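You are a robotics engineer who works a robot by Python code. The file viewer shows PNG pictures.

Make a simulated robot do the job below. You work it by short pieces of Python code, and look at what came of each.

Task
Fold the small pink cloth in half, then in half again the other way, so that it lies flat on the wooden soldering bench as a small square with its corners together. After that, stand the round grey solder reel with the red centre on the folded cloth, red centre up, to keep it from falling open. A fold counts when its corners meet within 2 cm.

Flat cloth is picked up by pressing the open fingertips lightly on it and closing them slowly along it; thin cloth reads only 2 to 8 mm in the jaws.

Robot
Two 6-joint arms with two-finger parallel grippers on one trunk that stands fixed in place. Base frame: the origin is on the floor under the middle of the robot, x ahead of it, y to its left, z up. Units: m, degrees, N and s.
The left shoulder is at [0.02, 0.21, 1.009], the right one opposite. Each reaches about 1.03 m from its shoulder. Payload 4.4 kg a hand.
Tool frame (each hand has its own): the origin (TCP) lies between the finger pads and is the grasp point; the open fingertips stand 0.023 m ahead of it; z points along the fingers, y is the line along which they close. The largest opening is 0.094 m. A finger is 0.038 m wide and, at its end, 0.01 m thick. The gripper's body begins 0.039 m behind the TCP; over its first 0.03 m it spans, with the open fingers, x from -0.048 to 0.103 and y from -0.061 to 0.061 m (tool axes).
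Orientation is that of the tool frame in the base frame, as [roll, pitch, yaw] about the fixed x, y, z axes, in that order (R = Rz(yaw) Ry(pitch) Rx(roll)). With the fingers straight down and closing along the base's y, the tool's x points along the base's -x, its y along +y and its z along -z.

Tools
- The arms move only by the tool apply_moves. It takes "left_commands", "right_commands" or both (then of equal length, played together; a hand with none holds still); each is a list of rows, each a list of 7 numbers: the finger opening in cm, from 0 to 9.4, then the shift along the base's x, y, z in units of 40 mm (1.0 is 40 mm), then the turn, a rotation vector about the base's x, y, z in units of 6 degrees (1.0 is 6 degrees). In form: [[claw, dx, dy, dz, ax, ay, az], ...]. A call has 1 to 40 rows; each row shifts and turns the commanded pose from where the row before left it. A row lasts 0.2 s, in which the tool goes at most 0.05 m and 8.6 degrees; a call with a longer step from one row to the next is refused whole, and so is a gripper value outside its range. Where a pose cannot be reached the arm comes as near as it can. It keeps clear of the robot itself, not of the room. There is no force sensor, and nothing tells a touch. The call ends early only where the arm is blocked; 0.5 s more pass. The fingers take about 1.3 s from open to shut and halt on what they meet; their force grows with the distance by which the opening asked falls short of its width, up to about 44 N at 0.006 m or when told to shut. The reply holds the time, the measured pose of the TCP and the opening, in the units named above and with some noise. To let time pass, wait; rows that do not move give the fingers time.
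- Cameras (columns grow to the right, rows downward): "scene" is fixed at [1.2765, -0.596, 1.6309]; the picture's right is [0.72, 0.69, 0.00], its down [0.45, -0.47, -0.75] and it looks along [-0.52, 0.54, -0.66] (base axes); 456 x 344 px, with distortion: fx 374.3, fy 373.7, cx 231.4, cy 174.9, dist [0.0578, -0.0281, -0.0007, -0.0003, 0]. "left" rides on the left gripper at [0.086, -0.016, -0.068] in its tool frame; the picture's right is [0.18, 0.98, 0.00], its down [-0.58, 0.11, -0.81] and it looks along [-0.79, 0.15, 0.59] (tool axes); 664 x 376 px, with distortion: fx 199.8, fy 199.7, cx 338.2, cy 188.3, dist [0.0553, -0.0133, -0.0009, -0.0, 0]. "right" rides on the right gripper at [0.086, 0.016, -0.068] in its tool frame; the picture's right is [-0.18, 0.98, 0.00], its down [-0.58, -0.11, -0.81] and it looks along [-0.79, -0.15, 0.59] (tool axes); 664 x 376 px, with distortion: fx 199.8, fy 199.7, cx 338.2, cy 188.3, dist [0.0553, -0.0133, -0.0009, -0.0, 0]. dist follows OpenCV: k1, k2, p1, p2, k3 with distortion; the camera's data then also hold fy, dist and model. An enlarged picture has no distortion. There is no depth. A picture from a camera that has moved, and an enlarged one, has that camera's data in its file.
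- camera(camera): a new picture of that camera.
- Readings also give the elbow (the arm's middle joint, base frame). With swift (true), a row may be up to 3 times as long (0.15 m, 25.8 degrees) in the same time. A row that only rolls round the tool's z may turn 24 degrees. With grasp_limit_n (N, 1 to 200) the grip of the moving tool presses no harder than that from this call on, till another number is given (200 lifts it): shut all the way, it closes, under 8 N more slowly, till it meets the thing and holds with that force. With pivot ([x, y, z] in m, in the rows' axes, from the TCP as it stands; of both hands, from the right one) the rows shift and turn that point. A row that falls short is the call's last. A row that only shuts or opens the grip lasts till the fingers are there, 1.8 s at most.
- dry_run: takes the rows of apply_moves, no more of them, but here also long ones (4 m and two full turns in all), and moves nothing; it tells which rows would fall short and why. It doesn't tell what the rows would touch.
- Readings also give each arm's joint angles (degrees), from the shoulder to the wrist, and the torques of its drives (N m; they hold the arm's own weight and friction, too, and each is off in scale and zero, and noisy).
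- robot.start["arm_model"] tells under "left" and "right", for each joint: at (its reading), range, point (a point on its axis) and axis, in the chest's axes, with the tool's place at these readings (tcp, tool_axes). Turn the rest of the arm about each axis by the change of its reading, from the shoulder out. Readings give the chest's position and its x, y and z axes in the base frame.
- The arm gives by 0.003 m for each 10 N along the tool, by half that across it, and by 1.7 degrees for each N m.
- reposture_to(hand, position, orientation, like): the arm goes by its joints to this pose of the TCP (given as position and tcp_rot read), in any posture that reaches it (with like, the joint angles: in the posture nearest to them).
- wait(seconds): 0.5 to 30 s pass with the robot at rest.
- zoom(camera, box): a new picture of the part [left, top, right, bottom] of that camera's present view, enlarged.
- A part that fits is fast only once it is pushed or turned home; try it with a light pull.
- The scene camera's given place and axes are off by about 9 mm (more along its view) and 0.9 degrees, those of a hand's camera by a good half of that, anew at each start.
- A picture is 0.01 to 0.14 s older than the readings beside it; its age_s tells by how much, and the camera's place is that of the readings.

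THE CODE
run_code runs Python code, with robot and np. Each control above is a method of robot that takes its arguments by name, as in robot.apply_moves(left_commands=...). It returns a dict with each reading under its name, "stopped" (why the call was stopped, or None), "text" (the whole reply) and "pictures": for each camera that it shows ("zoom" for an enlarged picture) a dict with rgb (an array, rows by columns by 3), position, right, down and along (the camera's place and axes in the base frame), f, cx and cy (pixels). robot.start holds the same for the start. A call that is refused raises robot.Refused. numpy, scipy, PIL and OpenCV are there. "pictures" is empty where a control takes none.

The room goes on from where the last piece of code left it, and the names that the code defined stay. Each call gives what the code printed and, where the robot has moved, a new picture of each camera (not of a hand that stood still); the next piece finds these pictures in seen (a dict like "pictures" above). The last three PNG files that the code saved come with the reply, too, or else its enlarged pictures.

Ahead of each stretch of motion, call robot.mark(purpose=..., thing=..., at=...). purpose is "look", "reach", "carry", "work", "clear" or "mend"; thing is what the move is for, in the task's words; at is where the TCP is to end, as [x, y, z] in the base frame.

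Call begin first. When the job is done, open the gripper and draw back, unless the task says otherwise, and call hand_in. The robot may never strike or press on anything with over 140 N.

Request:
begin()

```text
The code runs in /workdir/runs/start0.
clock: 0.0
left_position: [0.6465, 0.3463, 1.1849]
left_tcp_rot: [-180.0, 0.0, -180.0]
left_width: 0.0939
left_joint angles: [-5.5, 26.7, 0.0, 76.5, -20.3, 79.4, 9.7]
left_joint torques: [-5.02, -24.44, -3.09, -11.1, -1.17, 0.42, -0.11]
left_elbow: [0.2662, 0.3236, 1.3916]
right_position: [0.5825, -0.2907, 1.1952]
right_tcp_rot: [180.0, 0.0, 180.0]
right_width: 0.0939
right_joint angles: [-11.6, 18.6, 0.0, 90.6, -20.3, 75.9, 17.5]
right_joint torques: [-8.28, -22.84, -0.44, -11.04, -1.07, 0.13, 0.05]
right_elbow: [0.2045, -0.3203, 1.4263]
chest position: [-0.0007, -0.001, 1.0095]
chest axes: [[1.0, 0.0, 0.0], [0.0, 1.0, 0.0], [0.0, 0.0, 1.0]]
at 0 s; pictures: scene, right, left
```

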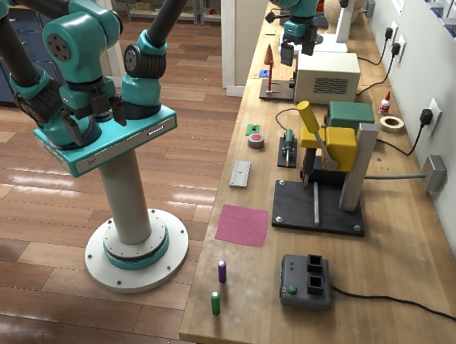

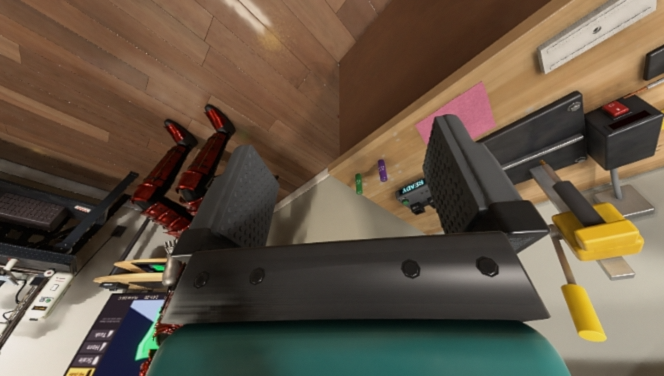

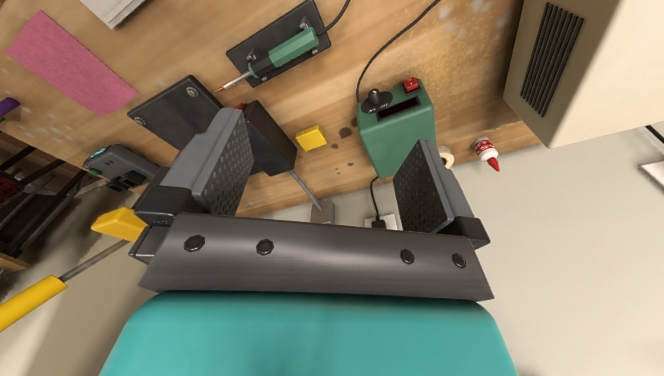

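```python
import numpy as np, cv2
from PIL import Image
print(robot.start.keys())
for k,v in robot.start['pictures'].items():
    print(k,{a:(b if a!='rgb' else b.shape) for a,b in v.items()})
print(robot.start['arm_model'])
z1=robot.zoom(camera='scene',box=[200,190,290,258])
z2=robot.zoom(camera='scene',box=[215,110,305,195])
z3=robot.zoom(camera='scene',box=[170,80,400,344])
for i,z in enumerate([z1,z2,z3]):
    p=z['pictures']['zoom']; print({a:(b if a!='rgb' else b.shape) for a,b in p.items()})
    Image.fromarray(p['rgb']).save(f'z{i}.png')
```

```text
dict_keys(['stopped', 'text', 'clock', 'left_position', 'left_tcp_rot', 'left_width', 'left_joint angles', 'left_joint torques', 'left_elbow', 'right_position', 'right_tcp_rot', 'right_width', 'right_joint angles', 'right_joint torques', 'right_elbow', 'chest position', 'chest axes', 'pictures', 'arm_model'])
scene {'position': array([ 1.2765, -0.596 ,  1.6309]), 'right': array([0.7211, 0.6928, 0.    ]), 'down': array([ 0.4545, -0.473 , -0.7548]), 'along': array([-0.5229,  0.5442, -0.656 ]), 'f': 374.3, 'cx': 231.4, 'cy': 174.9, 'fy': 373.7, 'dist': array([ 0.0578, -0.0281, -0.0007, -0.0003,  0.    ]), 'model': 'radial', 'age_s': 0.029, 'rgb': (344, 456, 3)}
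right {'position': array([ 0.4972, -0.2765,  1.2638]), 'right': array([ 1.838e-01,  9.829e-01, -2.000e-04]), 'down': array([ 0.583 , -0.1089,  0.8052]), 'along': array([ 0.7914, -0.1481, -0.5931]), 'f': 199.8, 'cx': 338.2, 'cy': 188.3, 'fy': 199.7, 'dist': array([ 0.0553, -0.0133, -0.0009, -0.    ,  0.    ]), 'model': 'radial', 'age_s': 0.032, 'rgb': (376, 664, 3)}
left {'position': array([0.5595, 0.3294, 1.2538]), 'right': array([-1.841e-01,  9.830e-01, -5.000e-04]), 'down': array([0.5815, 0.1092, 0.8062]), 'along': array([ 0.7925,  0.1481, -0.5916]), 'f': 199.8, 'cx': 338.2, 'cy': 188.3, 'fy': 199.7, 'dist': array([ 0.0553, -0.0133, -0.0009, -0.    ,  0.    ]), 'model': 'radial', 'age_s': 0.037, 'rgb': (376, 664, 3)}
{'left': {'at': [-5.46, 26.69, 0.0, 76.54, -20.31, 79.43, 9.67], 'range': [[-129.0, 129.0], [-84.0, 118.0], [0.0, 0.0], [2.0, 147.0], [-164.0, 164.0], [-115.0, 115.0], [-172.0, 172.0]], 'point': [[0.02, 0.1484, -0.1677], [0.02, 0.2096, 0.0], [0.0827, 0.247, 0.1198], [0.2656, 0.3245, 0.3832], [0.3898, 0.3177, 0.3993], [0.6457, 0.3457, 0.3531], [0.6458, 0.3457, 0.2831]], 'axis': [[0.0, 0.3429, 0.9394], [0.0952, 0.9351, -0.3413], [0.0, 0.0, 0.0], [0.0952, 0.9351, -0.3413], [-0.9691, 0.1655, 0.1832], [0.1683, 0.9857, -0.0001], [-0.0003, 0.0002, 1.0]], 'slides': [False, False, False, False, False, False, False], 'tcp': [0.6458, 0.3457, 0.1761], 'tool_axes': [[-1.0, 0.0003, -0.0003], [0.0003, 1.0, -0.0002], [0.0003, -0.0002, -1.0]]}, 'right': {'at': [-11.63, 18.62, 0.0, 90.62, -20.26, 75.85, 17.5], 'range': [[-129.0, 129.0], [-84.0, 118.0], [0.0, 0.0], [2.0, 147.0], [-164.0, 164.0], [-115.0, 115.0], [-172.0, 172.0]], 'point': [[0.02, -0.1484, -0.1677], [0.02, -0.2096, 0.0], [0.0639, -0.2467, 0.128], [0.2043, -0.3214, 0.417], [0.3272, -0.2976, 0.4253], [0.5814, -0.2915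, 0.3637], [0.5814, -0.2915, 0.2937]], 'axis': [[0.0, 0.3429, -0.9394], [-0.2015, 0.9201, 0.3359], [0.0, 0.0, 0.0], [-0.2015, 0.9201, 0.3359], [0.9248, 0.2918, -0.2444], [-0.3009, 0.9537, 0.0], [0.0, 0.0, -1.0]], 'slides': [False, False, False, False, False, False, False], 'tcp': [0.5814, -0.2914, 0.1867], 'tool_axes': [[-1.0, -0.0001, 0.0], [-0.0001, 1.0, 0.0], [0.0, 0.0, -1.0]]}}
{'position': array([ 1.2765, -0.596 ,  1.6309]), 'right': array([0.7211, 0.6928, 0.    ]), 'down': array([ 0.4545, -0.473 , -0.7548]), 'along': array([-0.5229,  0.5442, -0.656 ]), 'f': 1898.4, 'cx': 158.9, 'cy': -75.7, 'age_s': 0.029, 'rgb': (347, 456, 3)}
{'position': array([ 1.2765, -0.596 ,  1.6309]), 'right': array([0.7211, 0.6928, 0.    ]), 'down': array([ 0.4545, -0.473 , -0.7548]), 'along': array([-0.5229,  0.5442, -0.656 ]), 'f': 1527.2, 'cx': 111.6, 'cy': 264.7, 'age_s': 0.029, 'rgb': (347, 456, 3)}
{'position': array([ 1.2765, -0.596 ,  1.6309]), 'right': array([0.7211, 0.6928, 0.    ]), 'down': array([ 0.4545, -0.473 , -0.7548]), 'along': array([-0.5229,  0.5442, -0.656 ]), 'f': 495.0, 'cx': 158.1, 'cy': 125.0, 'age_s': 0.029, 'rgb': (347, 456, 3)}
at 0 s; pictures: z0.png, z1.png, z2.png
```

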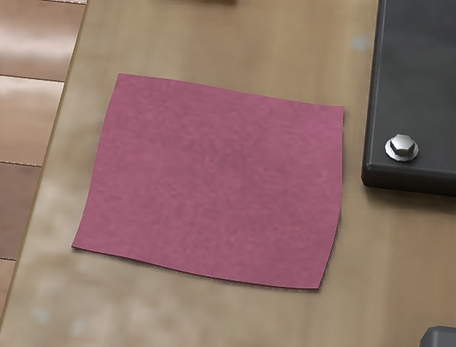

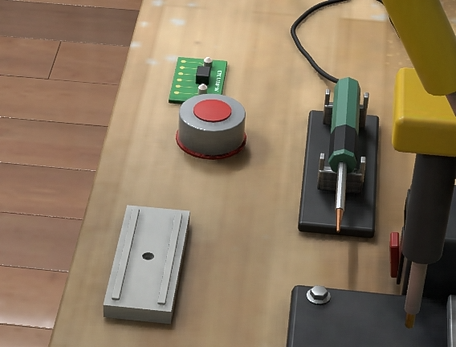

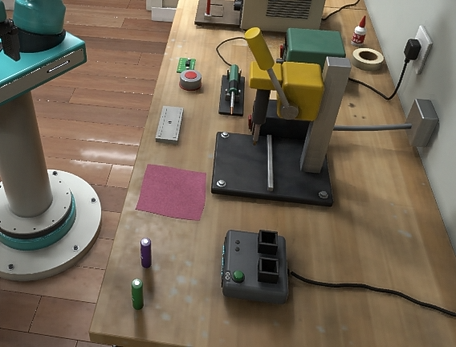

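```python
def save(p,name,scale=1):
    im=Image.fromarray(p['rgb'])
    if scale!=1: im=im.resize((int(im.width*scale),int(im.height*scale)),Image.BICUBIC)
    im.save(name)
zr=robot.zoom(camera='right',box=[400,65,520,155])['pictures']['zoom']
zl=robot.zoom(camera='left',box=[0,0,160,130])['pictures']['zoom']
zr2=robot.zoom(camera='right',box=[330,0,664,230])['pictures']['zoom']
save(zr,'a.png');save(zl,'b.png');save(zr2,'c.png')
for p in (zr,zl,zr2): print({a:(b if a!='rgb' else b.shape) for a,b in p.items()})
```

```text
{'position': array([ 0.4972, -0.2765,  1.2638]), 'right': array([ 1.838e-01,  9.829e-01, -2.000e-04]), 'down': array([ 0.583 , -0.1089,  0.8052]), 'along': array([ 0.7914, -0.1481, -0.5931]), 'f': 851.5, 'cx': -170.8, 'cy': 513.1, 'age_s': 0.032, 'rgb': (377, 664, 3)}
{'position': array([0.5595, 0.3294, 1.2538]), 'right': array([-1.841e-01,  9.830e-01, -5.000e-04]), 'down': array([0.5815, 0.1092, 0.8062]), 'along': array([ 0.7925,  0.1481, -0.5916]), 'f': 592.0, 'cx': 984.8, 'cy': 539.2, 'age_s': 0.037, 'rgb': (377, 664, 3)}
{'position': array([ 0.4972, -0.2765,  1.2638]), 'right': array([ 1.838e-01,  9.829e-01, -2.000e-04]), 'down': array([ 0.583 , -0.1089,  0.8052]), 'along': array([ 0.7914, -0.1481, -0.5931]), 'f': 337.6, 'cx': 102.2, 'cy': 306.3, 'age_s': 0.032, 'rgb': (377, 664, 3)}
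at 0 s; pictures: a.png, b.png, c.png
```

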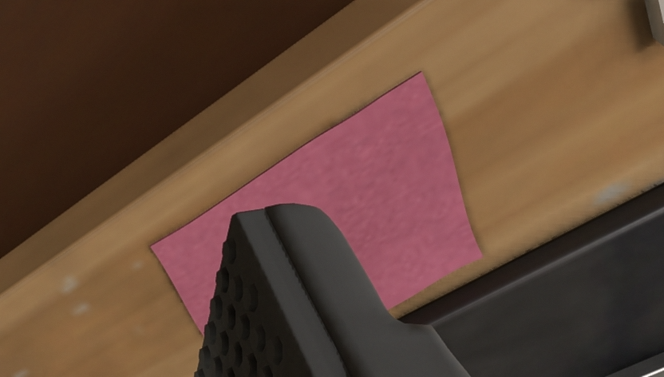

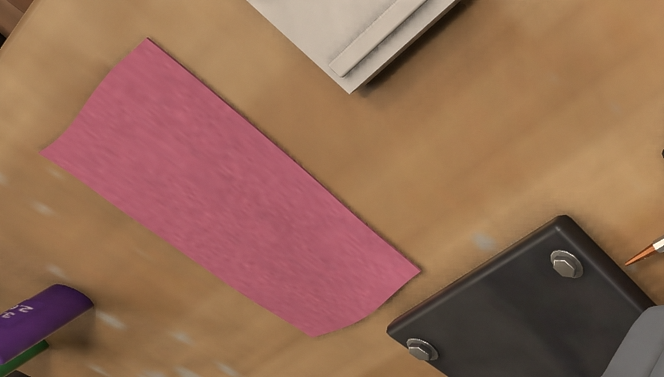

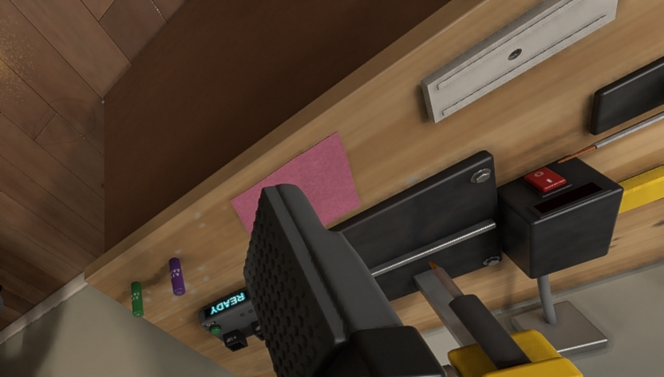

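```python
def ray(p,u,v):
    fy=p.get('fy',p['f'])
    if 'dist' in p and p['dist'] is not None:
        K=np.array([[p['f'],0,p['cx']],[0,fy,p['cy']],[0,0,1.]])
        x,y=cv2.undistortPoints(np.array([[[u,v]]],float),K,np.array(p['dist'],float))[0,0]
    else: x,y=(u-p['cx'])/p['f'],(v-p['cy'])/fy
    d=x*np.array(p['right'])+y*np.array(p['down'])+np.array(p['along'])
    return np.array(p['position'],float),d/np.linalg.norm(d)
def tri(*obs):
    A=np.zeros((3,3));b=np.zeros(3);rs=[ray(*o) for o in obs]
    for o,d in rs:
        M=np.eye(3)-np.outer(d,d);A+=M;b+=M@o
    X=np.linalg.solve(A,b)
    return X,[round(float(np.linalg.norm(np.cross(X-o,d))),4) for o,d in rs]
def onz(p,u,v,z):
    o,d=ray(p,u,v);return o+d*(z-o[2])/d[2]
def proj(p,X):
    X=np.atleast_2d(np.array(X,float))-np.array(p['position'])
    c=np.stack([X@np.array(p['right']),X@np.array(p['down']),X@np.array(p['along'])],1)
    fy=p.get('fy',p['f'])
    K=np.array([[p['f'],0,p['cx']],[0,fy,p['cy']],[0,0,1.]])
    d=np.array(p['dist'],float) if 'dist' in p else np.zeros(5)
    return cv2.projectPoints(c,np.zeros(3),np.zeros(3),K,d)[0][:,0]
np.set_printoptions(precision=4,suppress=True)
s1=z1['pictures']['zoom'];s2=z2['pictures']['zoom'];s3=z3['pictures']['zoom']
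print('A',tri((s1,119,73),(zr,421,71),(zl,148,37)))
print('A hand',tri((zr,421,71),(zl,148,37)))
print('B',tri((s1,344.5,107),(zr,482,258),(zl,421,270)))
print('B hand',tri((zr,482,258),(zl,421,270)))
print('C',tri((s1,319.5,289),(zl,313,337)))
print('D',tri((s1,71.5,246.5),(zr,150,246),(zl,40,151)))
print('D hand',tri((zr,150,246),(zl,40,151)))
print('bolt',tri((s1,402,144),(zl,421,350)))
print('bolt2',tri((s2,318,293),(zl,564,264),(zr2,480,176)))
```

```text
A (array([ 0.7318, -0.0621,  0.8729]), [0.012, 0.0123, 0.0081])
A hand (array([ 0.7237, -0.0565,  0.8867]), [0.0029, 0.0029])
B (array([0.8427, 0.0034, 0.8757]), [0.0116, 0.0134, 0.0072])
B hand (array([0.8319, 0.0082, 0.8894]), [0.0039, 0.0039])
C (array([ 0.9178, -0.1126,  0.8706]), [0.004, 0.004])
D (array([ 0.8047, -0.1699,  0.8737]), [0.01, 0.0113, 0.0087])
D hand (array([ 0.7946, -0.1627,  0.8871]), [0.0035, 0.0035])
bolt (array([ 0.8975, -0.0218,  0.8899]), [0.0031, 0.0031])
bolt2 (array([0.8066, 0.1096, 0.8944]), [0.0122, 0.0058, 0.0136])
at 0 s; pictures: none, as the robot has not moved
```

```python
Z={}
def zoom(cam,box,name=None,scale=1):
    p=robot.zoom(camera=cam,box=box)['pictures']['zoom']
    if name: Z[name]=p; save(p,name+'.png',scale)
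    return p
zoom('scene',[265,90,385,245],'press',2)
zoom('scene',[195,245,345,325],'batt',2)
zoom('scene',[236,120,276,155],'reel',2)
for k in Z: print(k,Z[k]['rgb'].shape,Z[k]['f'])
```

```text
press (347, 456, 3) 838.6
batt (347, 456, 3) 1143.5
reel (347, 456, 3) 3710.9
at 0 s; pictures: press.png, batt.png, reel.png
```

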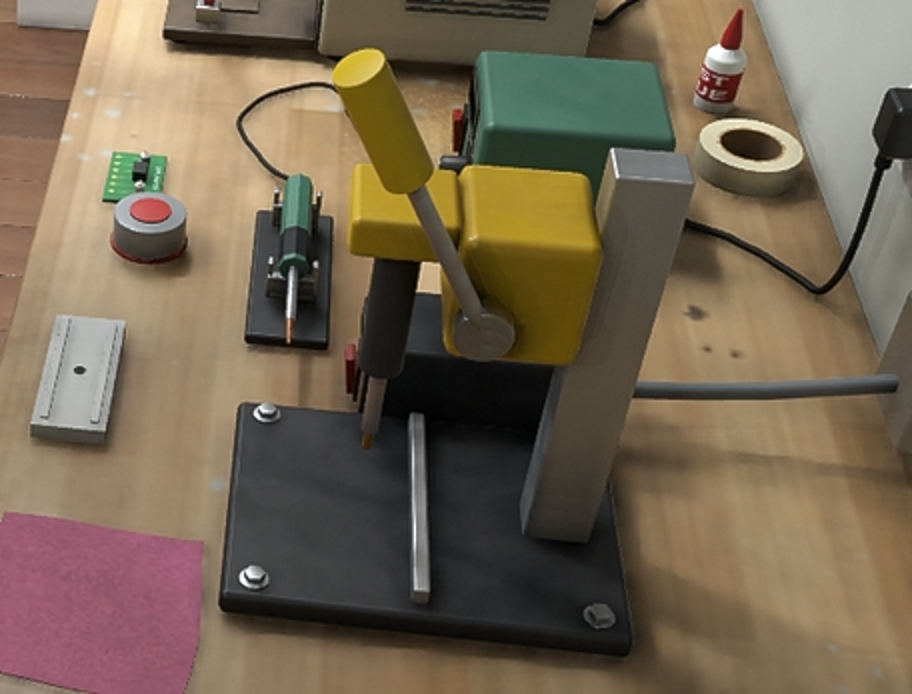

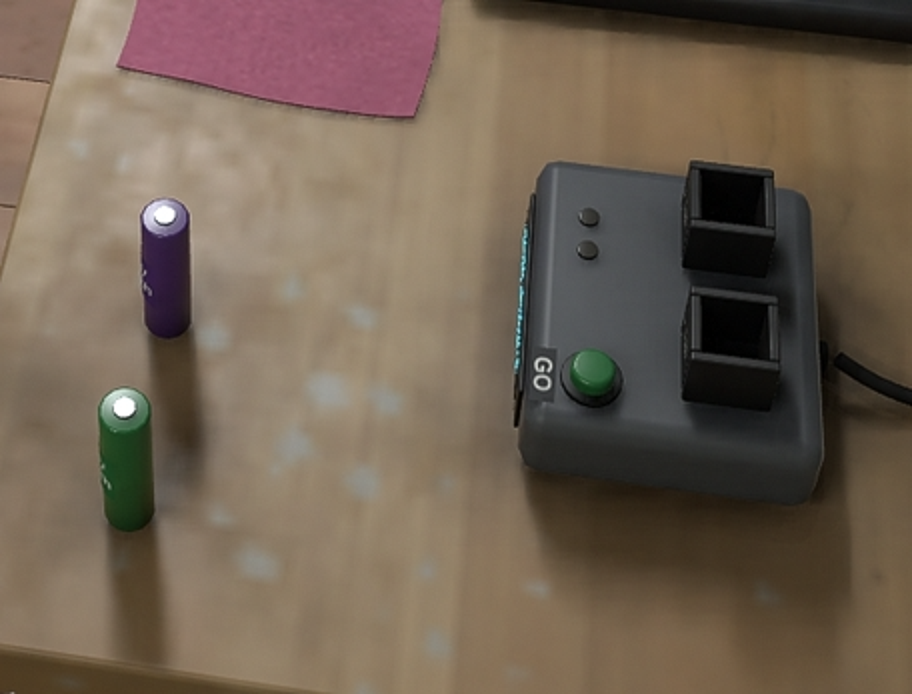

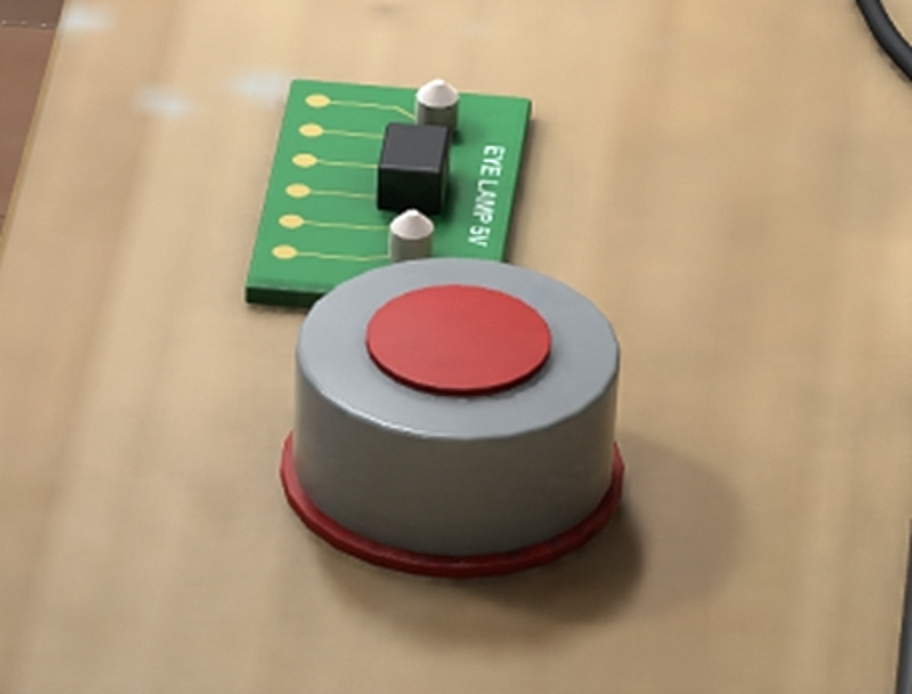

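```python
zoom('right',[480,90,664,350],'rpress',2)
zoom('right',[335,140,445,225],'rbatt',1.5)
zoom('left',[0,0,340,200],'lwide',1.5)
```

```text
at 0 s; pictures: rpress.png, rbatt.png, lwide.png
```

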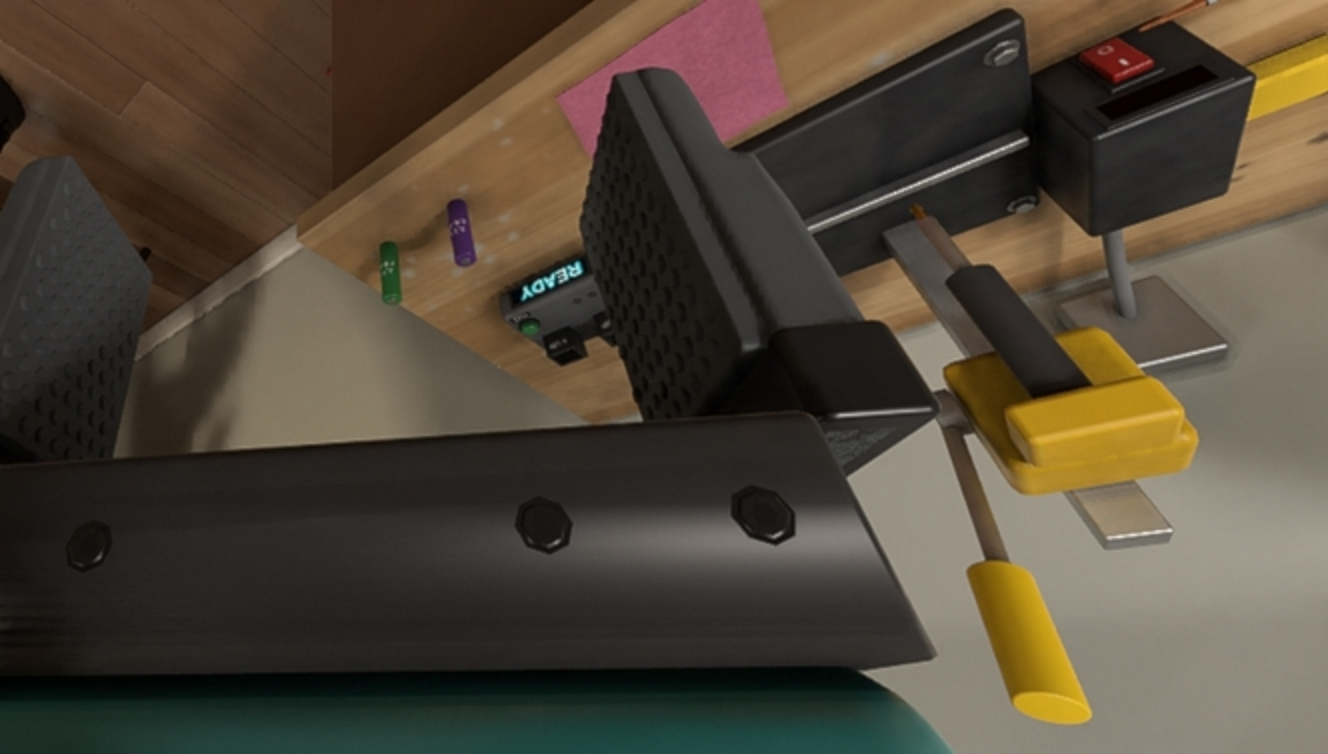

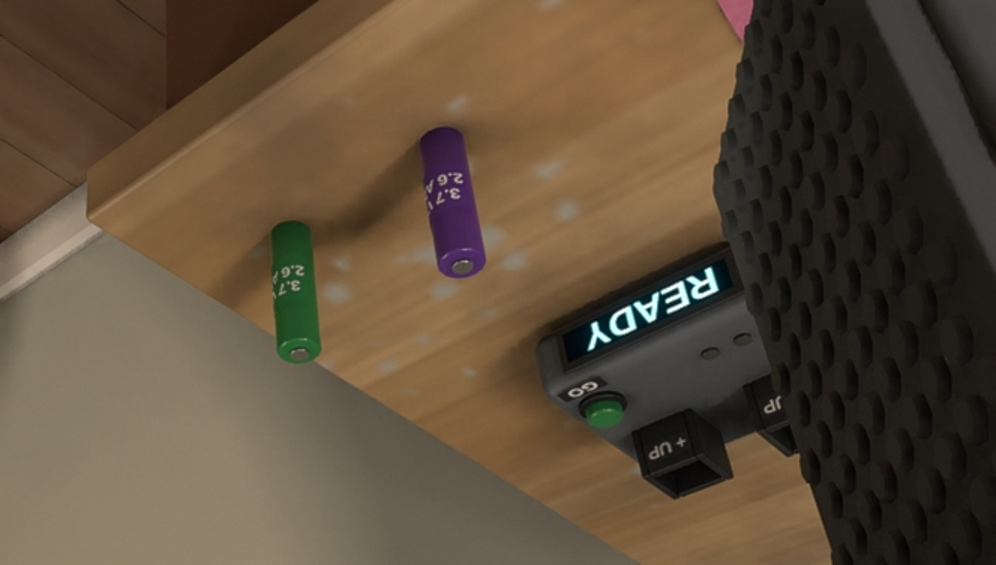

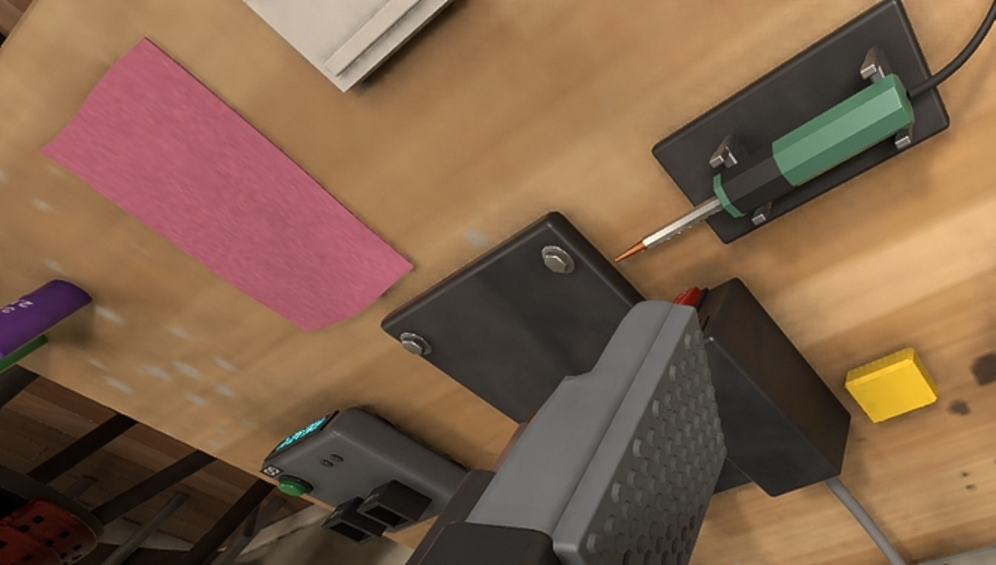

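```python
from scipy.optimize import least_squares
from scipy.spatial.transform import Rotation as Rot
def S(name,u,v,sc): return (Z[name],(u+.5)/sc-.5,(v+.5)/sc-.5)
# observations: name -> list of (camera id, pic,u,v)
OBS={
'A':[('s',s1,119,73),('r',zr,421,71),('l',zl,148,37)],
'B':[('s',s1,344.5,107),('r',zr,482,258),('l',zl,421,270)],
'C':[('s',s1,319.5,289),('l',zl,313,337)],
'D':[('s',s1,71.5,246.5),('r',zr,150,246),('l',zl,40,151)],
'bolt1':[('s',s1,402,143),('l',zl,419,352)],
'bolt2':[('s',s2,318,292),('l',zl,564,265),('r',)+S('rpress',1003,55,2)],
'purple':[('s',)+S('batt',164,214,2),('r',)+S('rbatt',462,267,1.5)],
'green':[('s',)+S('batt',124,406,2),('r',)+S('rbatt',300,353,1.5)],
'go':[('s',)+S('batt',593,369,2),('r',)+S('rbatt',604,415,1.5),('l',)+S('lwide',291,488,1.5)],
'iron':[('s',s2,338,232),('l',)+S('lwide',616,261,1.5),('r',zr2,557,162)],
'hole':[('s',s2,148,256),('r',zr2,515,54)],
'lever':[('s',)+S('press',359,68,2),('r',)+S('rpress',1052,708,2)],
'ptip':[('s',)+S('press',366,446,2),('r',)+S('rpress',915,208,2)],
'dot1':[('s',)+S('batt',588,216,2),('r',)+S('rbatt',742,339,1.5),('l',)+S('lwide',338,458,1.5)],
'spot':[('s',s1,359,42),('l',zl,484,242),('r',zr,610,192)],
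}
def corr(p,c):
    # c: 6-vector in camera axes (shift, rotation)
    Rm=np.stack([p['right'],p['down'],p['along']],1)
    q=dict(p); q['position']=np.array(p['position'])+Rm@c[:3]
    R2=Rm@Rot.from_rotvec(c[3:]).as_matrix()
    q['right'],q['down'],q['along']=R2.T
    return q
SIG={'s':np.array([.005,.005,.009]+[np.radians(.55)]*3),'r':np.array([.003,.003,.004]+[np.radians(.33)]*3),'l':np.array([.003,.003,.004]+[np.radians(.33)]*3)}
def bundle(OBS,flat=('A','B','C','D'),extra=None):
    names=list(OBS)
    X0=[tri(*[o[1:4] for o in OBS[n]])[0] for n in names]
    def f(x):
        C={k:x[6*i:6*i+6] for i,k in enumerate('srl')}
        r=[C[k]/SIG[k] for k in 'srl']
        P=x[18:].reshape(-1,3)
        for n,X in zip(names,P):
            for ob in OBS[n]:
                k,p,u,v=ob[:4]
                o,d=ray(corr(p,C[k]),u,v)
                dist=np.linalg.norm(X-o)
                r.append(np.cross(X-o,d)/(0.0004+0.001*dist)/(ob[4] if len(ob)>4 else 1))
        zs=np.array([P[names.index(n),2] for n in flat])
        r.append((zs-zs.mean())/0.0007)
        if extra: r.append(extra(dict(zip(names,P)),C))
        return np.concatenate(r)
    sol=least_squares(f,np.concatenate([np.zeros(18),np.ravel(X0)]),loss='soft_l1',x_scale=0.01)
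    x=sol.x
    cov=np.linalg.inv(sol.jac.T@sol.jac)
    C={k:x[6*i:6*i+6] for i,k in enumerate('srl')}
    P=dict(zip(names,x[18:].reshape(-1,3)))
    sd=np.sqrt(np.diag(cov))[18:].reshape(-1,3)
    for i,n in enumerate(names):
        print(n,P[n],sd[i],[ (o[0],round(float(np.linalg.norm(np.cross(P[n]-ray(corr(o[1],C[o[0]]),o[2],o[3])[0],ray(corr(o[1],C[o[0]]),o[2],o[3])[1])))*1000,1)) for o in OBS[n]])
    for k in C: print(k,C[k][:3],np.degrees(C[k][3:]))
    return C,P
CC,P=bundle(OBS)
for a,b in ['AB','BC','CD','DA']: print(a,b,np.linalg.norm(P[a]-P[b]),np.degrees(np.arctan2(*(P[b]-P[a])[1::-1])))
```

```text
A [ 0.7252 -0.0592  0.8843] [0.0035 0.0031 0.0044] [('s', 0.3), ('r', 0.2), ('l', 0.3)]
B [0.8348 0.0063 0.8849] [0.0039 0.0031 0.0045] [('s', 0.4), ('r', 1.0), ('l', 0.6)]
C [ 0.9064 -0.1     0.8845] [0.0042 0.0034 0.0045] [('s', 0.2), ('l', 0.1)]
D [ 0.7966 -0.1654  0.8844] [0.0037 0.0032 0.0045] [('s', 0.6), ('r', 0.2), ('l', 0.3)]
bolt1 [ 0.8858 -0.0103  0.9065] [0.0041 0.0033 0.0045] [('s', 0.2), ('l', 0.1)]
bolt2 [0.7993 0.1118 0.9052] [0.0038 0.003  0.0045] [('s', 0.8), ('l', 0.2), ('r', 0.3)]
purple [ 0.8996 -0.2389  0.9477] [0.0041 0.0034 0.0042] [('s', 0.2), ('r', 0.1)]
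green [ 0.9454 -0.3041  0.947 ] [0.0043 0.0037 0.0043] [('s', 0.1), ('r', 0.0)]
go [ 1.0459 -0.1726  0.9294] [0.0047 0.0035 0.0045] [('s', 0.4), ('r', 0.3), ('l', 0.3)]
iron [0.7796 0.1587 0.9236] [0.0038 0.003  0.0045] [('s', 0.5), ('l', 0.2), ('r', 0.3)]
hole [0.6733 0.0671 0.8952] [0.0036 0.0035 0.0049] [('s', 0.2), ('r', 0.1)]
lever [ 0.9066 -0.0028  1.2506] [0.0039 0.0027 0.0035] [('s', 0.4), ('r', 0.2)]
ptip [0.892  0.0854 0.9501] [0.0041 0.0033 0.0046] [('s', 0.5), ('r', 0.3)]
dot1 [ 1.0035 -0.1167  0.9233] [0.0045 0.0034 0.0045] [('s', 0.5), ('r', 0.3), ('l', 0.5)]
spot [0.8069 0.0541 0.8831] [0.0038 0.0031 0.0046] [('s', 0.4), ('l', 0.3), ('r', 0.3)]
s [-0.0004 -0.0056  0.0005] [ 1.0054 -0.1422  0.1987]
r [-0.0012 -0.0019  0.0021] [ 0.201  -0.1552 -0.0954]
l [0.0003 0.0017 0.0007] [-0.0113  0.0731 -0.1842]
A B 0.12763812773727076 30.838765164929736
B C 0.1280881369453451 -56.027227581506175
C D 0.127758695765401 -149.17708965612724
D A 0.12804582165051798 123.91915907535649
at 0 s; pictures: none, as the robot has not moved
```

```python
O=np.mean([P[k] for k in 'ABCD'],0); ZB=0.883
ang=np.radians(32.3)
U=np.array([np.cos(ang),np.sin(ang),0]);V=np.array([-np.sin(ang),np.cos(ang),0]);W=np.array([0,0,1.])
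def uv(X): X=np.array(X)-np.array([O[0],O[1],ZB]); return np.array([X@U,X@V,X[2]])
def xyz(u,v,h=0): return np.array([O[0],O[1],ZB])+u*U+v*V+h*W
for k in P: print(k,uv(P[k]))
def top(p,ur=(-.1,.1),vr=(-.1,.1),res=4000,h=0.0015,grid=0.02,name=None):
    us=np.arange(ur[0],ur[1],1/res);vs=np.arange(vr[1],vr[0],-1/res)
    uu,vv=np.meshgrid(us,vs)
    X=xyz(0,0,h)+uu.reshape(-1,1)*U+vv.reshape(-1,1)*V
    Xc=X-p['position'];zc=Xc@p['along'];x=Xc@p['right']/zc;y=Xc@p['down']/zc
    if 'dist' in p:
        k1,k2,p1,p2,k3=p['dist'];r2=x*x+y*y;g=1+k1*r2+k2*r2*r2
        x,y=x*g+2*p1*x*y+p2*(r2+2*x*x),y*g+p1*(r2+2*y*y)+2*p2*x*y
    mx=(x*p['f']+p['cx']).reshape(uu.shape).astype('f4');my=(y*p.get('fy',p['f'])+p['cy']).reshape(uu.shape).astype('f4')
    mx[zc.reshape(uu.shape)<=0]=-10
    im=cv2.remap(np.ascontiguousarray(p['rgb']),mx,my,cv2.INTER_CUBIC)
    ov=im.copy()
    if grid:
        for g in np.arange(np.ceil(ur[0]/grid)*grid,ur[1],grid):
            c=int(round((g-ur[0])*res));cv2.line(ov,(c,0),(c,im.shape[0]),(255,255,255),1)
        for g in np.arange(np.ceil(vr[0]/grid)*grid,vr[1],grid):
            c=int(round((vr[1]-g)*res));cv2.line(ov,(0,c),(im.shape[1],c),(255,255,255),1)
        im=cv2.addWeighted(im,.7,ov,.3,0)
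        for g in np.arange(np.ceil(ur[0]/grid)*grid,ur[1],grid):
            cv2.putText(im,f'{g*100:.0f}',(int((g-ur[0])*res)+2,12),0,.4,(0,255,255),1)
        for g in np.arange(np.ceil(vr[0]/grid)*grid,vr[1],grid):
            cv2.putText(im,f'{g*100:.0f}',(2,int((vr[1]-g)*res)-2),0,.4,(0,255,255),1)
    if name: Image.fromarray(im).save(name)
    return im
top(corr(s3,CC['s']),(-.15,.3),(-.32,.45),1200,grid=0.05,name='top.png')
print('reel',uv(onz(corr(Z['reel'],CC['s']),226,232,ZB+0.002)))
# helpers for motion
def Rdown(yaw): return Rot.from_euler('z',yaw,degrees=True)*Rot.from_euler('y',180,degrees=True)
state={'left':(np.array(robot.start['left_position']),Rdown(0)),'right':(np.array(robot.start['right_position']),Rdown(0))}
def onerow(hand,pos,R,claw=9.4):
    p0,R0=state[hand]
    return [claw,*((pos-p0)/.04),*(np.degrees((R*R0.inv()).as_rotvec())/6)]
for (u,v,yaw) in [(0,.06,32.3),(0,-.06,32.3),(.06,0,-57.7),(-.06,0,-57.7),(.06,-.03,-57.7),(.06,0,122.3)]:
    r=robot.dry_run(right_commands=[onerow('right',xyz(u,v,.023),Rdown(yaw))])
    print(u,v,yaw,r['text'])
```

```text
A [-0.0656  0.0656  0.0013]
B [0.062  0.0624 0.0019]
C [ 0.0657 -0.0657  0.0015]
D [-0.062  -0.0624  0.0014]
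bolt1 [0.0962 0.0211 0.0235]
bolt2 [0.0884 0.1706 0.0222]
purple [-0.0142 -0.1795  0.0647]
green [-0.0103 -0.2591  0.064 ]
go [ 0.1448 -0.2016  0.0464]
iron [0.0968 0.2207 0.0406]
hole [-0.042   0.2001  0.0122]
lever [0.1178 0.0163 0.3676]
ptip [0.1526 0.0987 0.0671]
dot1 [ 0.1388 -0.1317  0.0403]
spot [0.0639 0.1177 0.0001]
reel [-0.0207  0.3792  0.002 ]
0 0.06 32.3 every row is in reach
0 -0.06 32.3 every row is in reach
0.06 0 -57.7 right hand would fall short: row 1 (row 1: the arm is stretched; short by 0.023 m and 3.0 degrees; no clear posture reaches the last pose from here; it does with the tool turned by [16.0, -25.0, 0.0] degrees about the base axes)
-0.06 0 -57.7 every row is in reach
0.06 -0.03 -57.7 right hand would fall short: row 1 (row 1: the arm is stretched; short by 0.042 m and 5.0 degrees; no clear posture reaches the last pose from here; it does with the tool turned by [16.0, -25.0, 0.0] degrees about the base axes)
0.06 0 122.3 right hand would fall short: row 1 (row 1: the arm is stretched; short by 0.022 m and 5.0 degrees; no clear posture reaches the last pose from here; it does with the tool turned by [16.0, -25.0, 0.0] degrees about the base axes)
at 0 s; pictures: scene, top.png
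```

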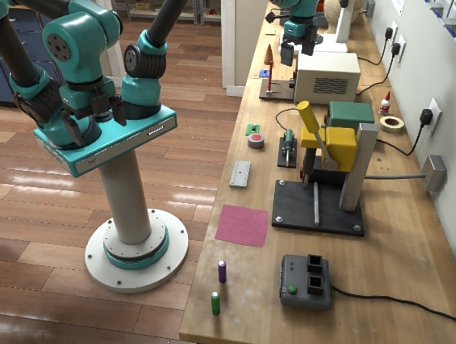

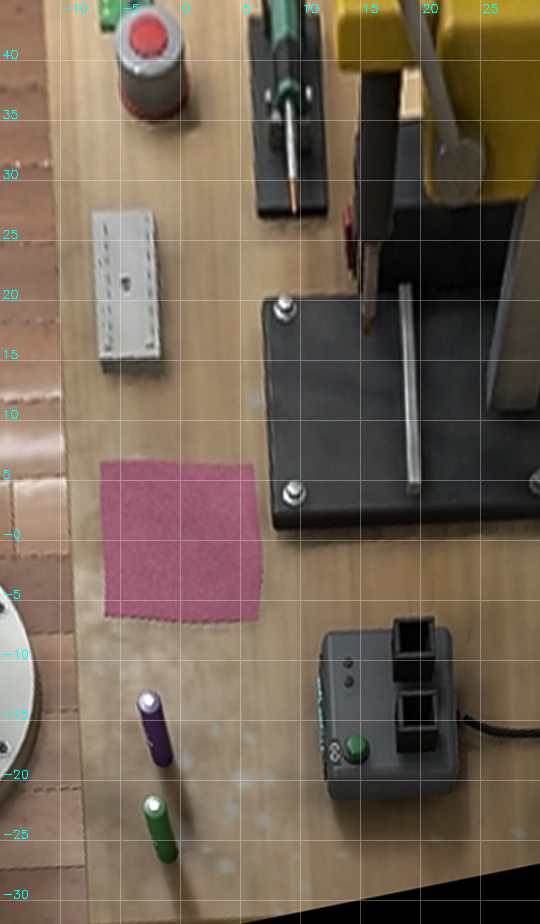

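```python
AM=robot.start['arm_model'];CH=np.array(robot.start['chest position'])
def fk(hand,q,pts=False):
    m=AM[hand];Rm=np.eye(3);t=np.zeros(3);J=[]
    for i in range(7):
        a=np.array(m['axis'][i]);p=np.array(m['point'][i]);J.append(Rm@p+t+CH)
        if np.linalg.norm(a)<.5: continue
        Ri=Rot.from_rotvec(a/np.linalg.norm(a)*np.radians(q[i]-m['at'][i])).as_matrix()
        t=t+Rm@(p-Ri@p);Rm=Rm@Ri
    pos=Rm@np.array(m['tcp'])+t+CH;R=Rm@np.array(m['tool_axes']).T
    return (pos,R,J) if pts else (pos,R)
def ik(hand,pos,R,q0=None):
    m=AM[hand];q0=np.array(m['at'] if q0 is None else q0,float);idx=[0,1,3,4,5,6]
    lo=np.array(m['range'])[idx,0];hi=np.array(m['range'])[idx,1]
    def f(x):
        q=np.zeros(7);q[idx]=x;p,Rm=fk(hand,q)
        return np.r_[(p-pos)*1000,np.degrees(Rot.from_matrix(Rm@R.as_matrix().T).as_rotvec())*3]
    s=least_squares(f,np.clip(q0[idx],lo+.1,hi-.1),bounds=(lo,hi));q=np.zeros(7);q[idx]=s.x
    return q,np.linalg.norm(s.fun)
def lean(R,d,deg):
    # lean the hand (wrist side) toward horizontal direction d
    return Rot.from_rotvec(np.cross(W,d)*np.radians(deg))*R
R1=Rdown(32.3);R2=Rdown(-57.7)
for nm,hand,pos,R in [('pinch1','right',xyz(0,0,.023),R1),('lift1','right',xyz(0,0,.09),R1),('lift1 lean','right',xyz(0,0.02,.08),lean(R1,V,20)),('lay1','right',xyz(0,.08,.03),lean(R1,V,45)),
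   ('pinch2','right',xyz(0,.06,.023),R2),('lift2','right',xyz(0,.06,.09),R2),('lay2','right',xyz(-.05,.06,.03),lean(R2,-U,50)),
   ('reelL','left',xyz(-.02,.38,.03),Rdown(32)),('placeL','left',xyz(-.02,.06,.04),Rdown(32)),('placeL0','left',xyz(-.02,.06,.04),Rdown(0)),('reelR','right',xyz(-.02,.38,.03),R2)]:
    q,e=ik(hand,pos,R);print(nm,q.round(0),round(e,2),'elbow',uv(fk(hand,q,True)[2][3]).round(2))
fp0=zoom('right',[150,90,560,320],'fing0',1.5)
```

```text
pinch1 [-15.  68.   0.  50. -21.  69.  -8.] 0.0 elbow [-0.34  0.14  0.3 ]
lift1 [-17.  65.   0.  45. -20.  76. -10.] 0.0 elbow [-0.35  0.14  0.32]
lift1 lean [-21.  62.   0.  63. -43.  65.   9.] 0.0 elbow [-0.36  0.17  0.35]
lay1 [-25.  65.   0.  79. -73.  68.  39.] 0.0 elbow [-0.34  0.2   0.34]
pinch2 [-19.  65.   0.  59. -21.  64.  87.] 0.0 elbow [-0.35  0.16  0.33]
lift2 [-21.  62.   0.  55. -20.  71.  86.] 0.0 elbow [-0.36  0.17  0.35]
lay2 [-14.  48.   0.  99.   1. -10.  64.] 0.0 elbow [-0.44  0.11  0.42]
reelL [ -7.  36.   0. 112. -32.  39.  65.] 0.0 elbow [-0.21  0.58  0.47]
placeL [-24.  66.   0.  57. -20.  66.  66.] 0.0 elbow [-0.24  0.35  0.33]
placeL0 [-24.  66.   0.  57. -20.  66.  34.] 0.0 elbow [-0.24  0.35  0.33]
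reelR [-43.  64.   0.  76. -18.  55. 113.] 0.0 elbow [-0.35  0.33  0.39]
at 0 s; pictures: fing0.png
```

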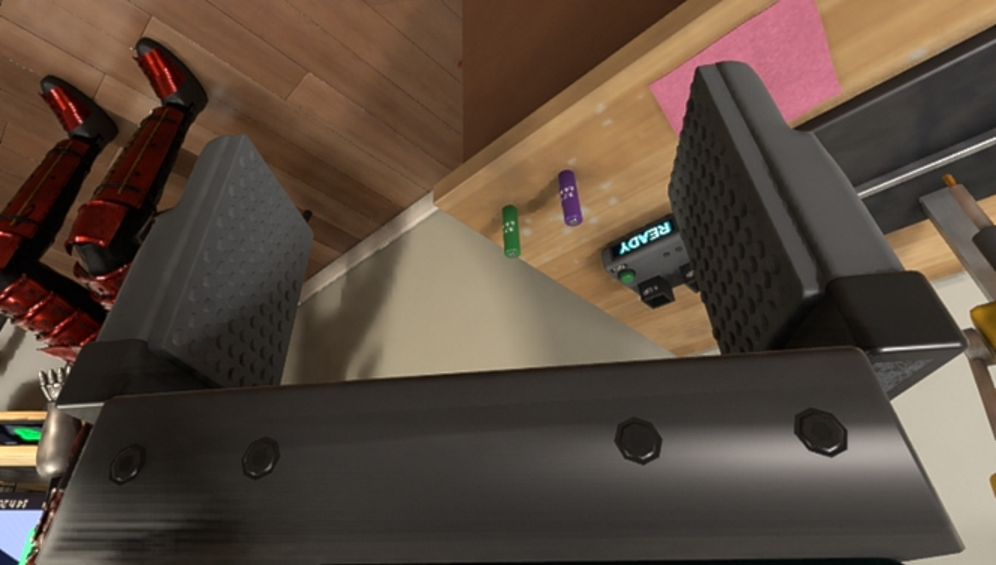

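```python
from scipy.interpolate import CubicSpline, PchipInterpolator
def toolpt(p,u,v,y,hand='right',c=None,pose=None):
    pos,R=pose if pose else state[hand]
    o,d=ray(corr(p,c) if c is not None else p,u,v)
    o=R.inv().apply(o-pos);d=R.inv().apply(d)
    return o+d*(y-o[1])/d[1]
for (u,v,y) in [(246,136,-.047),(313,228,-.047),(697,66,.047),(669,186,.047)]:
    print(toolpt(*S('fing0',u,v,1.5),y),toolpt(*S('fing0',u,v,1.5),y,c=CC['r']))
grip={'left':9.4,'right':9.4}
LOG=[]
def plan(hand,wps,n,ease=(1,1)):
    """wps: list of (pos,R,claw); smooth path through them in n rows"""
    p0,R0=state[hand]
    ps=np.array([p0]+[w[0] for w in wps]);Rs=[R0]+[w[1] for w in wps];cs=[grip[hand]]+[w[2] for w in wps]
    rv=np.array([(R*R0.inv()).as_rotvec() for R in Rs])
    d=np.sqrt(np.sum(np.diff(ps,axis=0)**2,1)+np.sum(np.diff(rv,axis=0)**2,1)*0.15**2)+1e-5
    s=np.r_[0,np.cumsum(d)]/d.sum()
    f=PchipInterpolator(s,np.c_[ps,rv,cs])
    t=(np.arange(n)+.5)/n;k=min(.35,3/n)
    w=np.minimum(1,np.minimum(t/k if ease[0] else 1,(1-t)/k if ease[1] else 1))*np.ones(n);ss=np.cumsum(w)/w.sum()
    return [(x[:3],Rot.from_rotvec(x[3:6])*R0,x[6]) for x in f(ss)]
def rows_of(hand,poses):
    p0,R0=state[hand];c0=grip[hand];rows=[];cf=poses[-1][2]
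    for p,R,c in poses:
        if abs(c-cf)<.31: c=cf
        if abs(c-c0)<.31 and c!=cf: c=c0
        rows.append([float(np.clip(c,0,9.4)),*map(float,(p-p0)/.04),*map(float,np.degrees((R*R0.inv()).as_rotvec())/6)]);p0,R0,c0=p,R,c
    return rows
def report(r,hands):
    for h in hands:
        pos=np.array(r[h+'_position']);R=Rot.from_euler('xyz',r[h+'_tcp_rot'],degrees=True)
        print(h,'uvh',uv(pos),'err mm',((pos-state[h][0])*1000).round(1),'rot err',np.degrees((R*state[h][1].inv()).as_rotvec()).round(2),'w',r[h+'_width'],'\n  q',r[h+'_joint angles'],'tq',r[h+'_joint torques'])
    print('clock',r['clock'],'stopped',r['stopped'])
def go(dry=False,kw={},**paths):
    global last
    cmd={h+'_commands':rows_of(h,ps) for h,ps in paths.items()}
    if dry:
        for k,v in cmd.items():
            a=np.array(v);print(k,len(a),'max step',np.linalg.norm(a[:,1:4],axis=1).max()*.04,np.linalg.norm(a[:,4:],axis=1).max()*6)
        print(robot.dry_run(**cmd)['text']);return
    r=robot.apply_moves(**cmd,**kw)
    for h,ps in paths.items(): state[h]=ps[-1][:2];grip[h]=ps[-1][2]
    last=r;LOG.append(r);report(r,paths)
    if r['stopped']: print(r['text'])
    return r
tgt=xyz(0,0,.023+.055)
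path=plan('right',[(xyz(-.06,-.02,.16),Rdown(27),6.0),(tgt,R1,5.0)],14)
go(dry=True,right=path)
robot.mark(purpose='reach',thing='small pink cloth',at=tgt.tolist())
r=go(right=path)
```

```text
[ 0.0194 -0.047   0.0171] [ 0.0211 -0.047   0.0178]
[-0.0163 -0.047   0.0183] [-0.0135 -0.047   0.019 ]
[0.0236 0.047  0.0119] [0.0207 0.047  0.0189]
[-0.01    0.047   0.0127] [-0.0147  0.047   0.0199]
right_commands 14 max step 0.0374242561796833 3.8264461600567232
every row is in reach
right uvh [-0.0025  0.0002  0.0771] err mm [-2.2 -1.2 -0.9] rot err [-0.16  0.25 -0.1 ] w 0.0501 
  q [-16.4, 65.1, 0.0, 47.8, -20.0, 74.3, -9.1] tq [-12.78, -42.03, -0.49, -11.79, -1.1, 0.09, 0.12]
clock 3.3 stopped None
at 3 s; pictures: scene, right
```

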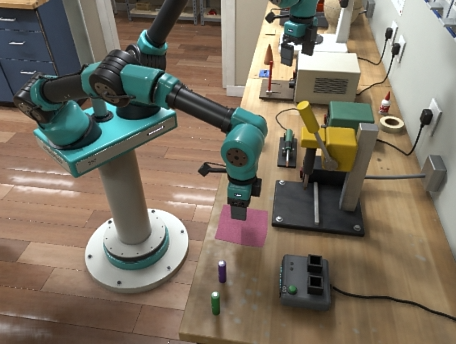

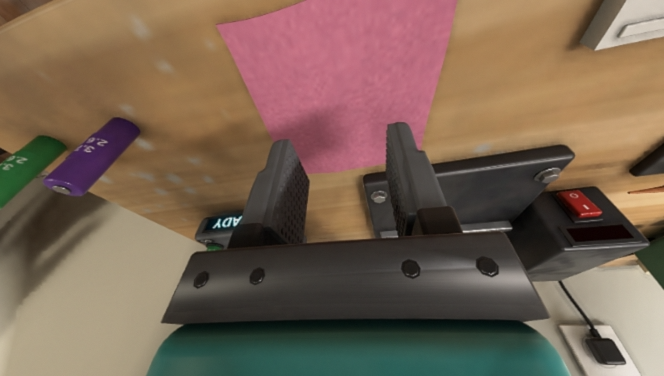

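```python
H1=seen['right']
print({a:(b if a!='rgb' else b.shape) for a,b in H1.items()})
zoom('right',[200,0,480,200],'h1',1.5)
zoom('right',[30,100,250,260],'h1l',1.5)
zoom('right',[350,110,620,260],'h1r',1.5)
print(Z['h1']['position'],Z['h1']['along'])
```

```text
{'position': array([ 0.7346, -0.114 ,  1.029 ]), 'right': array([-0.3675,  0.9301,  0.0009]), 'down': array([0.5542, 0.2182, 0.8032]), 'along': array([ 0.7468,  0.2957, -0.5957]), 'f': 199.8, 'cx': 338.2, 'cy': 188.3, 'fy': 199.7, 'dist': array([ 0.0553, -0.0133, -0.0009, -0.    ,  0.    ]), 'model': 'radial', 'age_s': 0.032, 'rgb': (376, 664, 3)}
[ 0.7346 -0.114   1.029 ] [ 0.7468  0.2957 -0.5957]
at 3 s; pictures: h1.png, h1l.png, h1r.png
```

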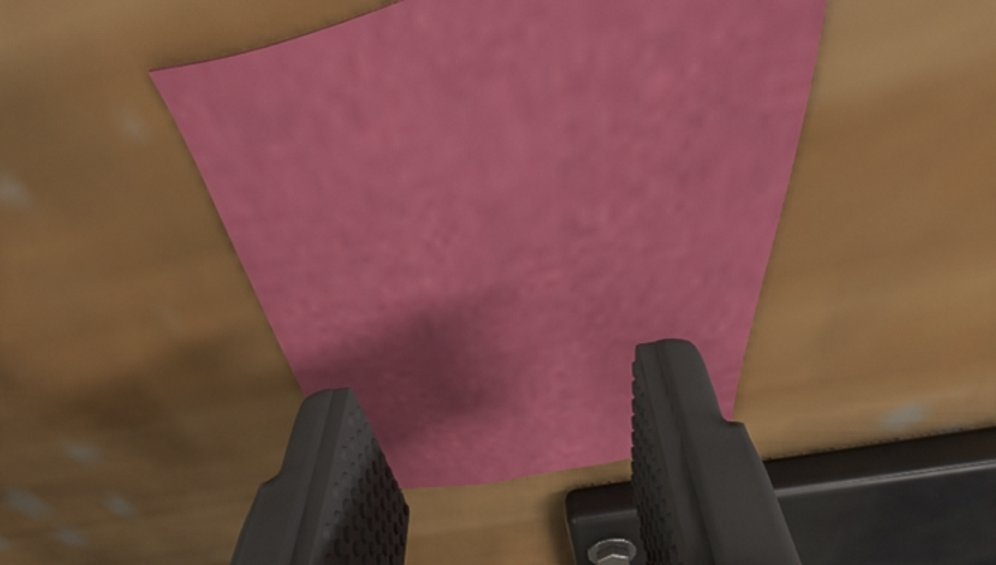

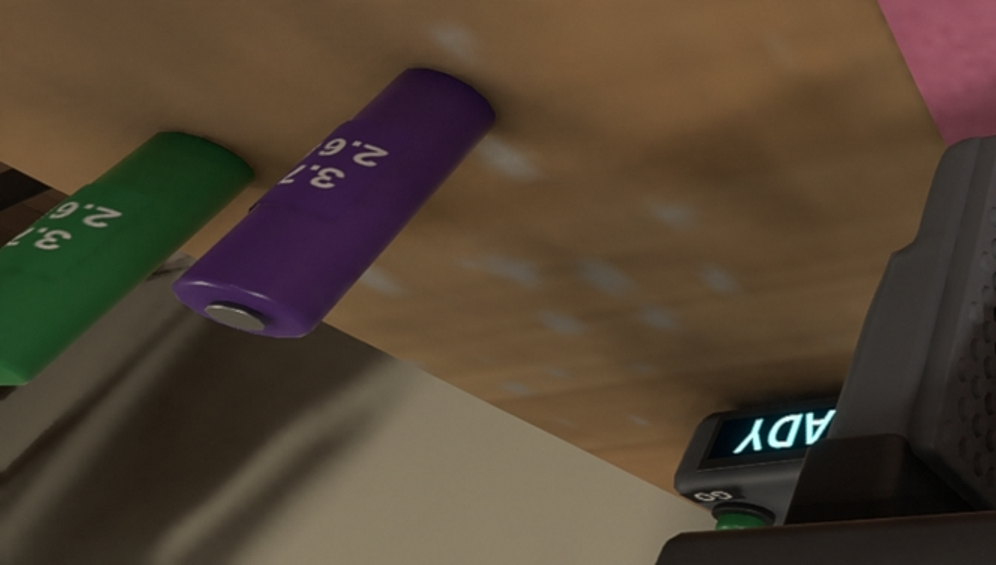

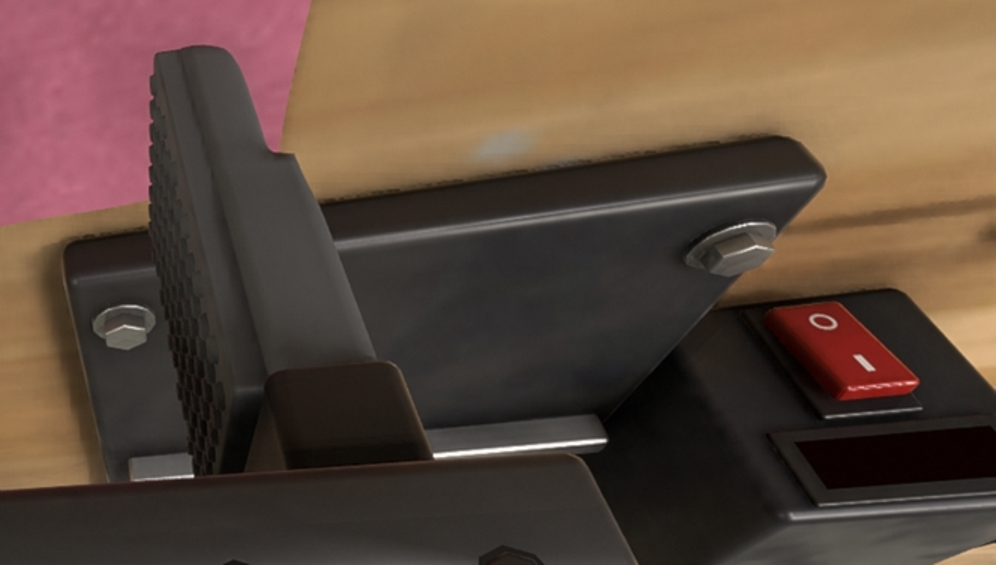

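```python
OBS['D'].append(('r',)+S('h1',149,71,1.5))
OBS['purple'].append(('r',)+S('h1l',235,319,1.5))
OBS['bolt1'].append(('r',)+S('h1r',125,339,1.5))
OBS['bolt2'].append(('r',)+S('h1r',741,263,1.5))
OBS['spot'].append(('r',)+S('h1r',502,146,1.5)+(1.5,))
Rs0=Rot.from_euler('xyz',robot.start['right_tcp_rot'],degrees=True);ps0=np.array(robot.start['right_position'])
def pose_of(r,h='right'): return np.array(r[h+'_position']),Rot.from_euler('xyz',r[h+'_tcp_rot'],degrees=True)
ph1=pose_of(last)
def fing(C):
    a=toolpt(*S('fing0',246,136,1.5),-.047,c=C['r'],pose=(ps0,Rs0));b=toolpt(*S('fing0',697,66,1.5),.047,c=C['r'],pose=(ps0,Rs0))
    c=toolpt(*S('h1',349,388,1.5),-.025,c=C['r'],pose=ph1);d=toolpt(*S('h1',637,345,1.5),.025,c=C['r'],pose=ph1)
    return a,b,c,d
def extra(P,C):
    a,b,c,d=fing(C)
    return np.r_[(a-b)[[0,2]]/.001,(c-d)[[0,2]]/.002]
CC,P=bundle(OBS,extra=extra)
print(fing(CC))
for k in 'ABCD': print(k,uv(P[k]))
top(corr(H1,CC['r']),name='top1.png',h=np.mean([uv(P[k])[2] for k in 'ABCD']),grid=.01)
top(corr(s1,CC['s']),name='top2.png',h=np.mean([uv(P[k])[2] for k in 'ABCD']),grid=.01);
```

```text
A [ 0.7244 -0.058   0.8846] [0.0022 0.0016 0.0037] [('s', 0.2), ('r', 0.3), ('l', 0.4)]
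B [0.8339 0.0074 0.8853] [0.0023 0.0018 0.0038] [('s', 0.5), ('r', 0.9), ('l', 0.6)]
C [ 0.9053 -0.0988  0.8848] [0.0025 0.002  0.0038] [('s', 0.2), ('l', 0.1)]
D [ 0.7952 -0.1641  0.8846] [0.0023 0.0013 0.0037] [('s', 0.7), ('r', 0.4), ('l', 0.4), ('r', 0.3)]
bolt1 [ 0.8849 -0.0091  0.9074] [0.0022 0.0017 0.0037] [('s', 0.3), ('l', 0.3), ('r', 0.1)]
bolt2 [0.799  0.1131 0.907 ] [0.0019 0.0019 0.0038] [('s', 0.1), ('l', 1.0), ('r', 1.3), ('r', 1.4)]
purple [ 0.8983 -0.2377  0.9472] [0.0028 0.0016 0.0036] [('s', 0.1), ('r', 0.5), ('r', 0.2)]
green [ 0.9442 -0.3028  0.9467] [0.0029 0.0016 0.0039] [('s', 0.1), ('r', 0.1)]
go [ 1.0447 -0.1715  0.9295] [0.0027 0.002  0.0039] [('s', 0.5), ('r', 0.3), ('l', 0.5)]
iron [0.7789 0.1597 0.9244] [0.002  0.002  0.0039] [('s', 0.5), ('l', 0.3), ('r', 0.6)]
hole [0.6725 0.0682 0.8957] [0.0021 0.0024 0.0042] [('s', 0.1), ('r', 0.0)]
lever [ 0.9059 -0.0024  1.2509] [0.0028 0.0018 0.0036] [('s', 0.2), ('r', 0.1)]
ptip [0.8911 0.0865 0.9506] [0.0024 0.0023 0.004 ] [('s', 0.5), ('r', 0.3)]
dot1 [ 1.0023 -0.1156  0.9236] [0.0026 0.0019 0.0039] [('s', 0.4), ('r', 0.2), ('l', 0.4)]
spot [0.8061 0.0551 0.8835] [0.002  0.0018 0.0038] [('s', 0.6), ('l', 0.5), ('r', 0.4), ('r', 0.4)]
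s [-0.0011 -0.0053  0.0016] [ 1.0947 -0.0927  0.1949]
r [-0.0015 -0.0031  0.0021] [ 0.203  -0.0039  0.0264]
l [0.0007 0.0024 0.0002] [-0.0139  0.0797 -0.0484]
(array([ 0.0216, -0.047 ,  0.0192]), array([0.0217, 0.047 , 0.0193]), array([ 0.0228, -0.025 ,  0.0172]), array([0.0226, 0.025 , 0.017 ]))
A [-0.0657  0.067   0.0016]
B [0.0618 0.0638 0.0023]
C [ 0.0655 -0.0642  0.0018]
D [-0.0625 -0.0605  0.0016]
at 3 s; pictures: top1.png, top2.png
```

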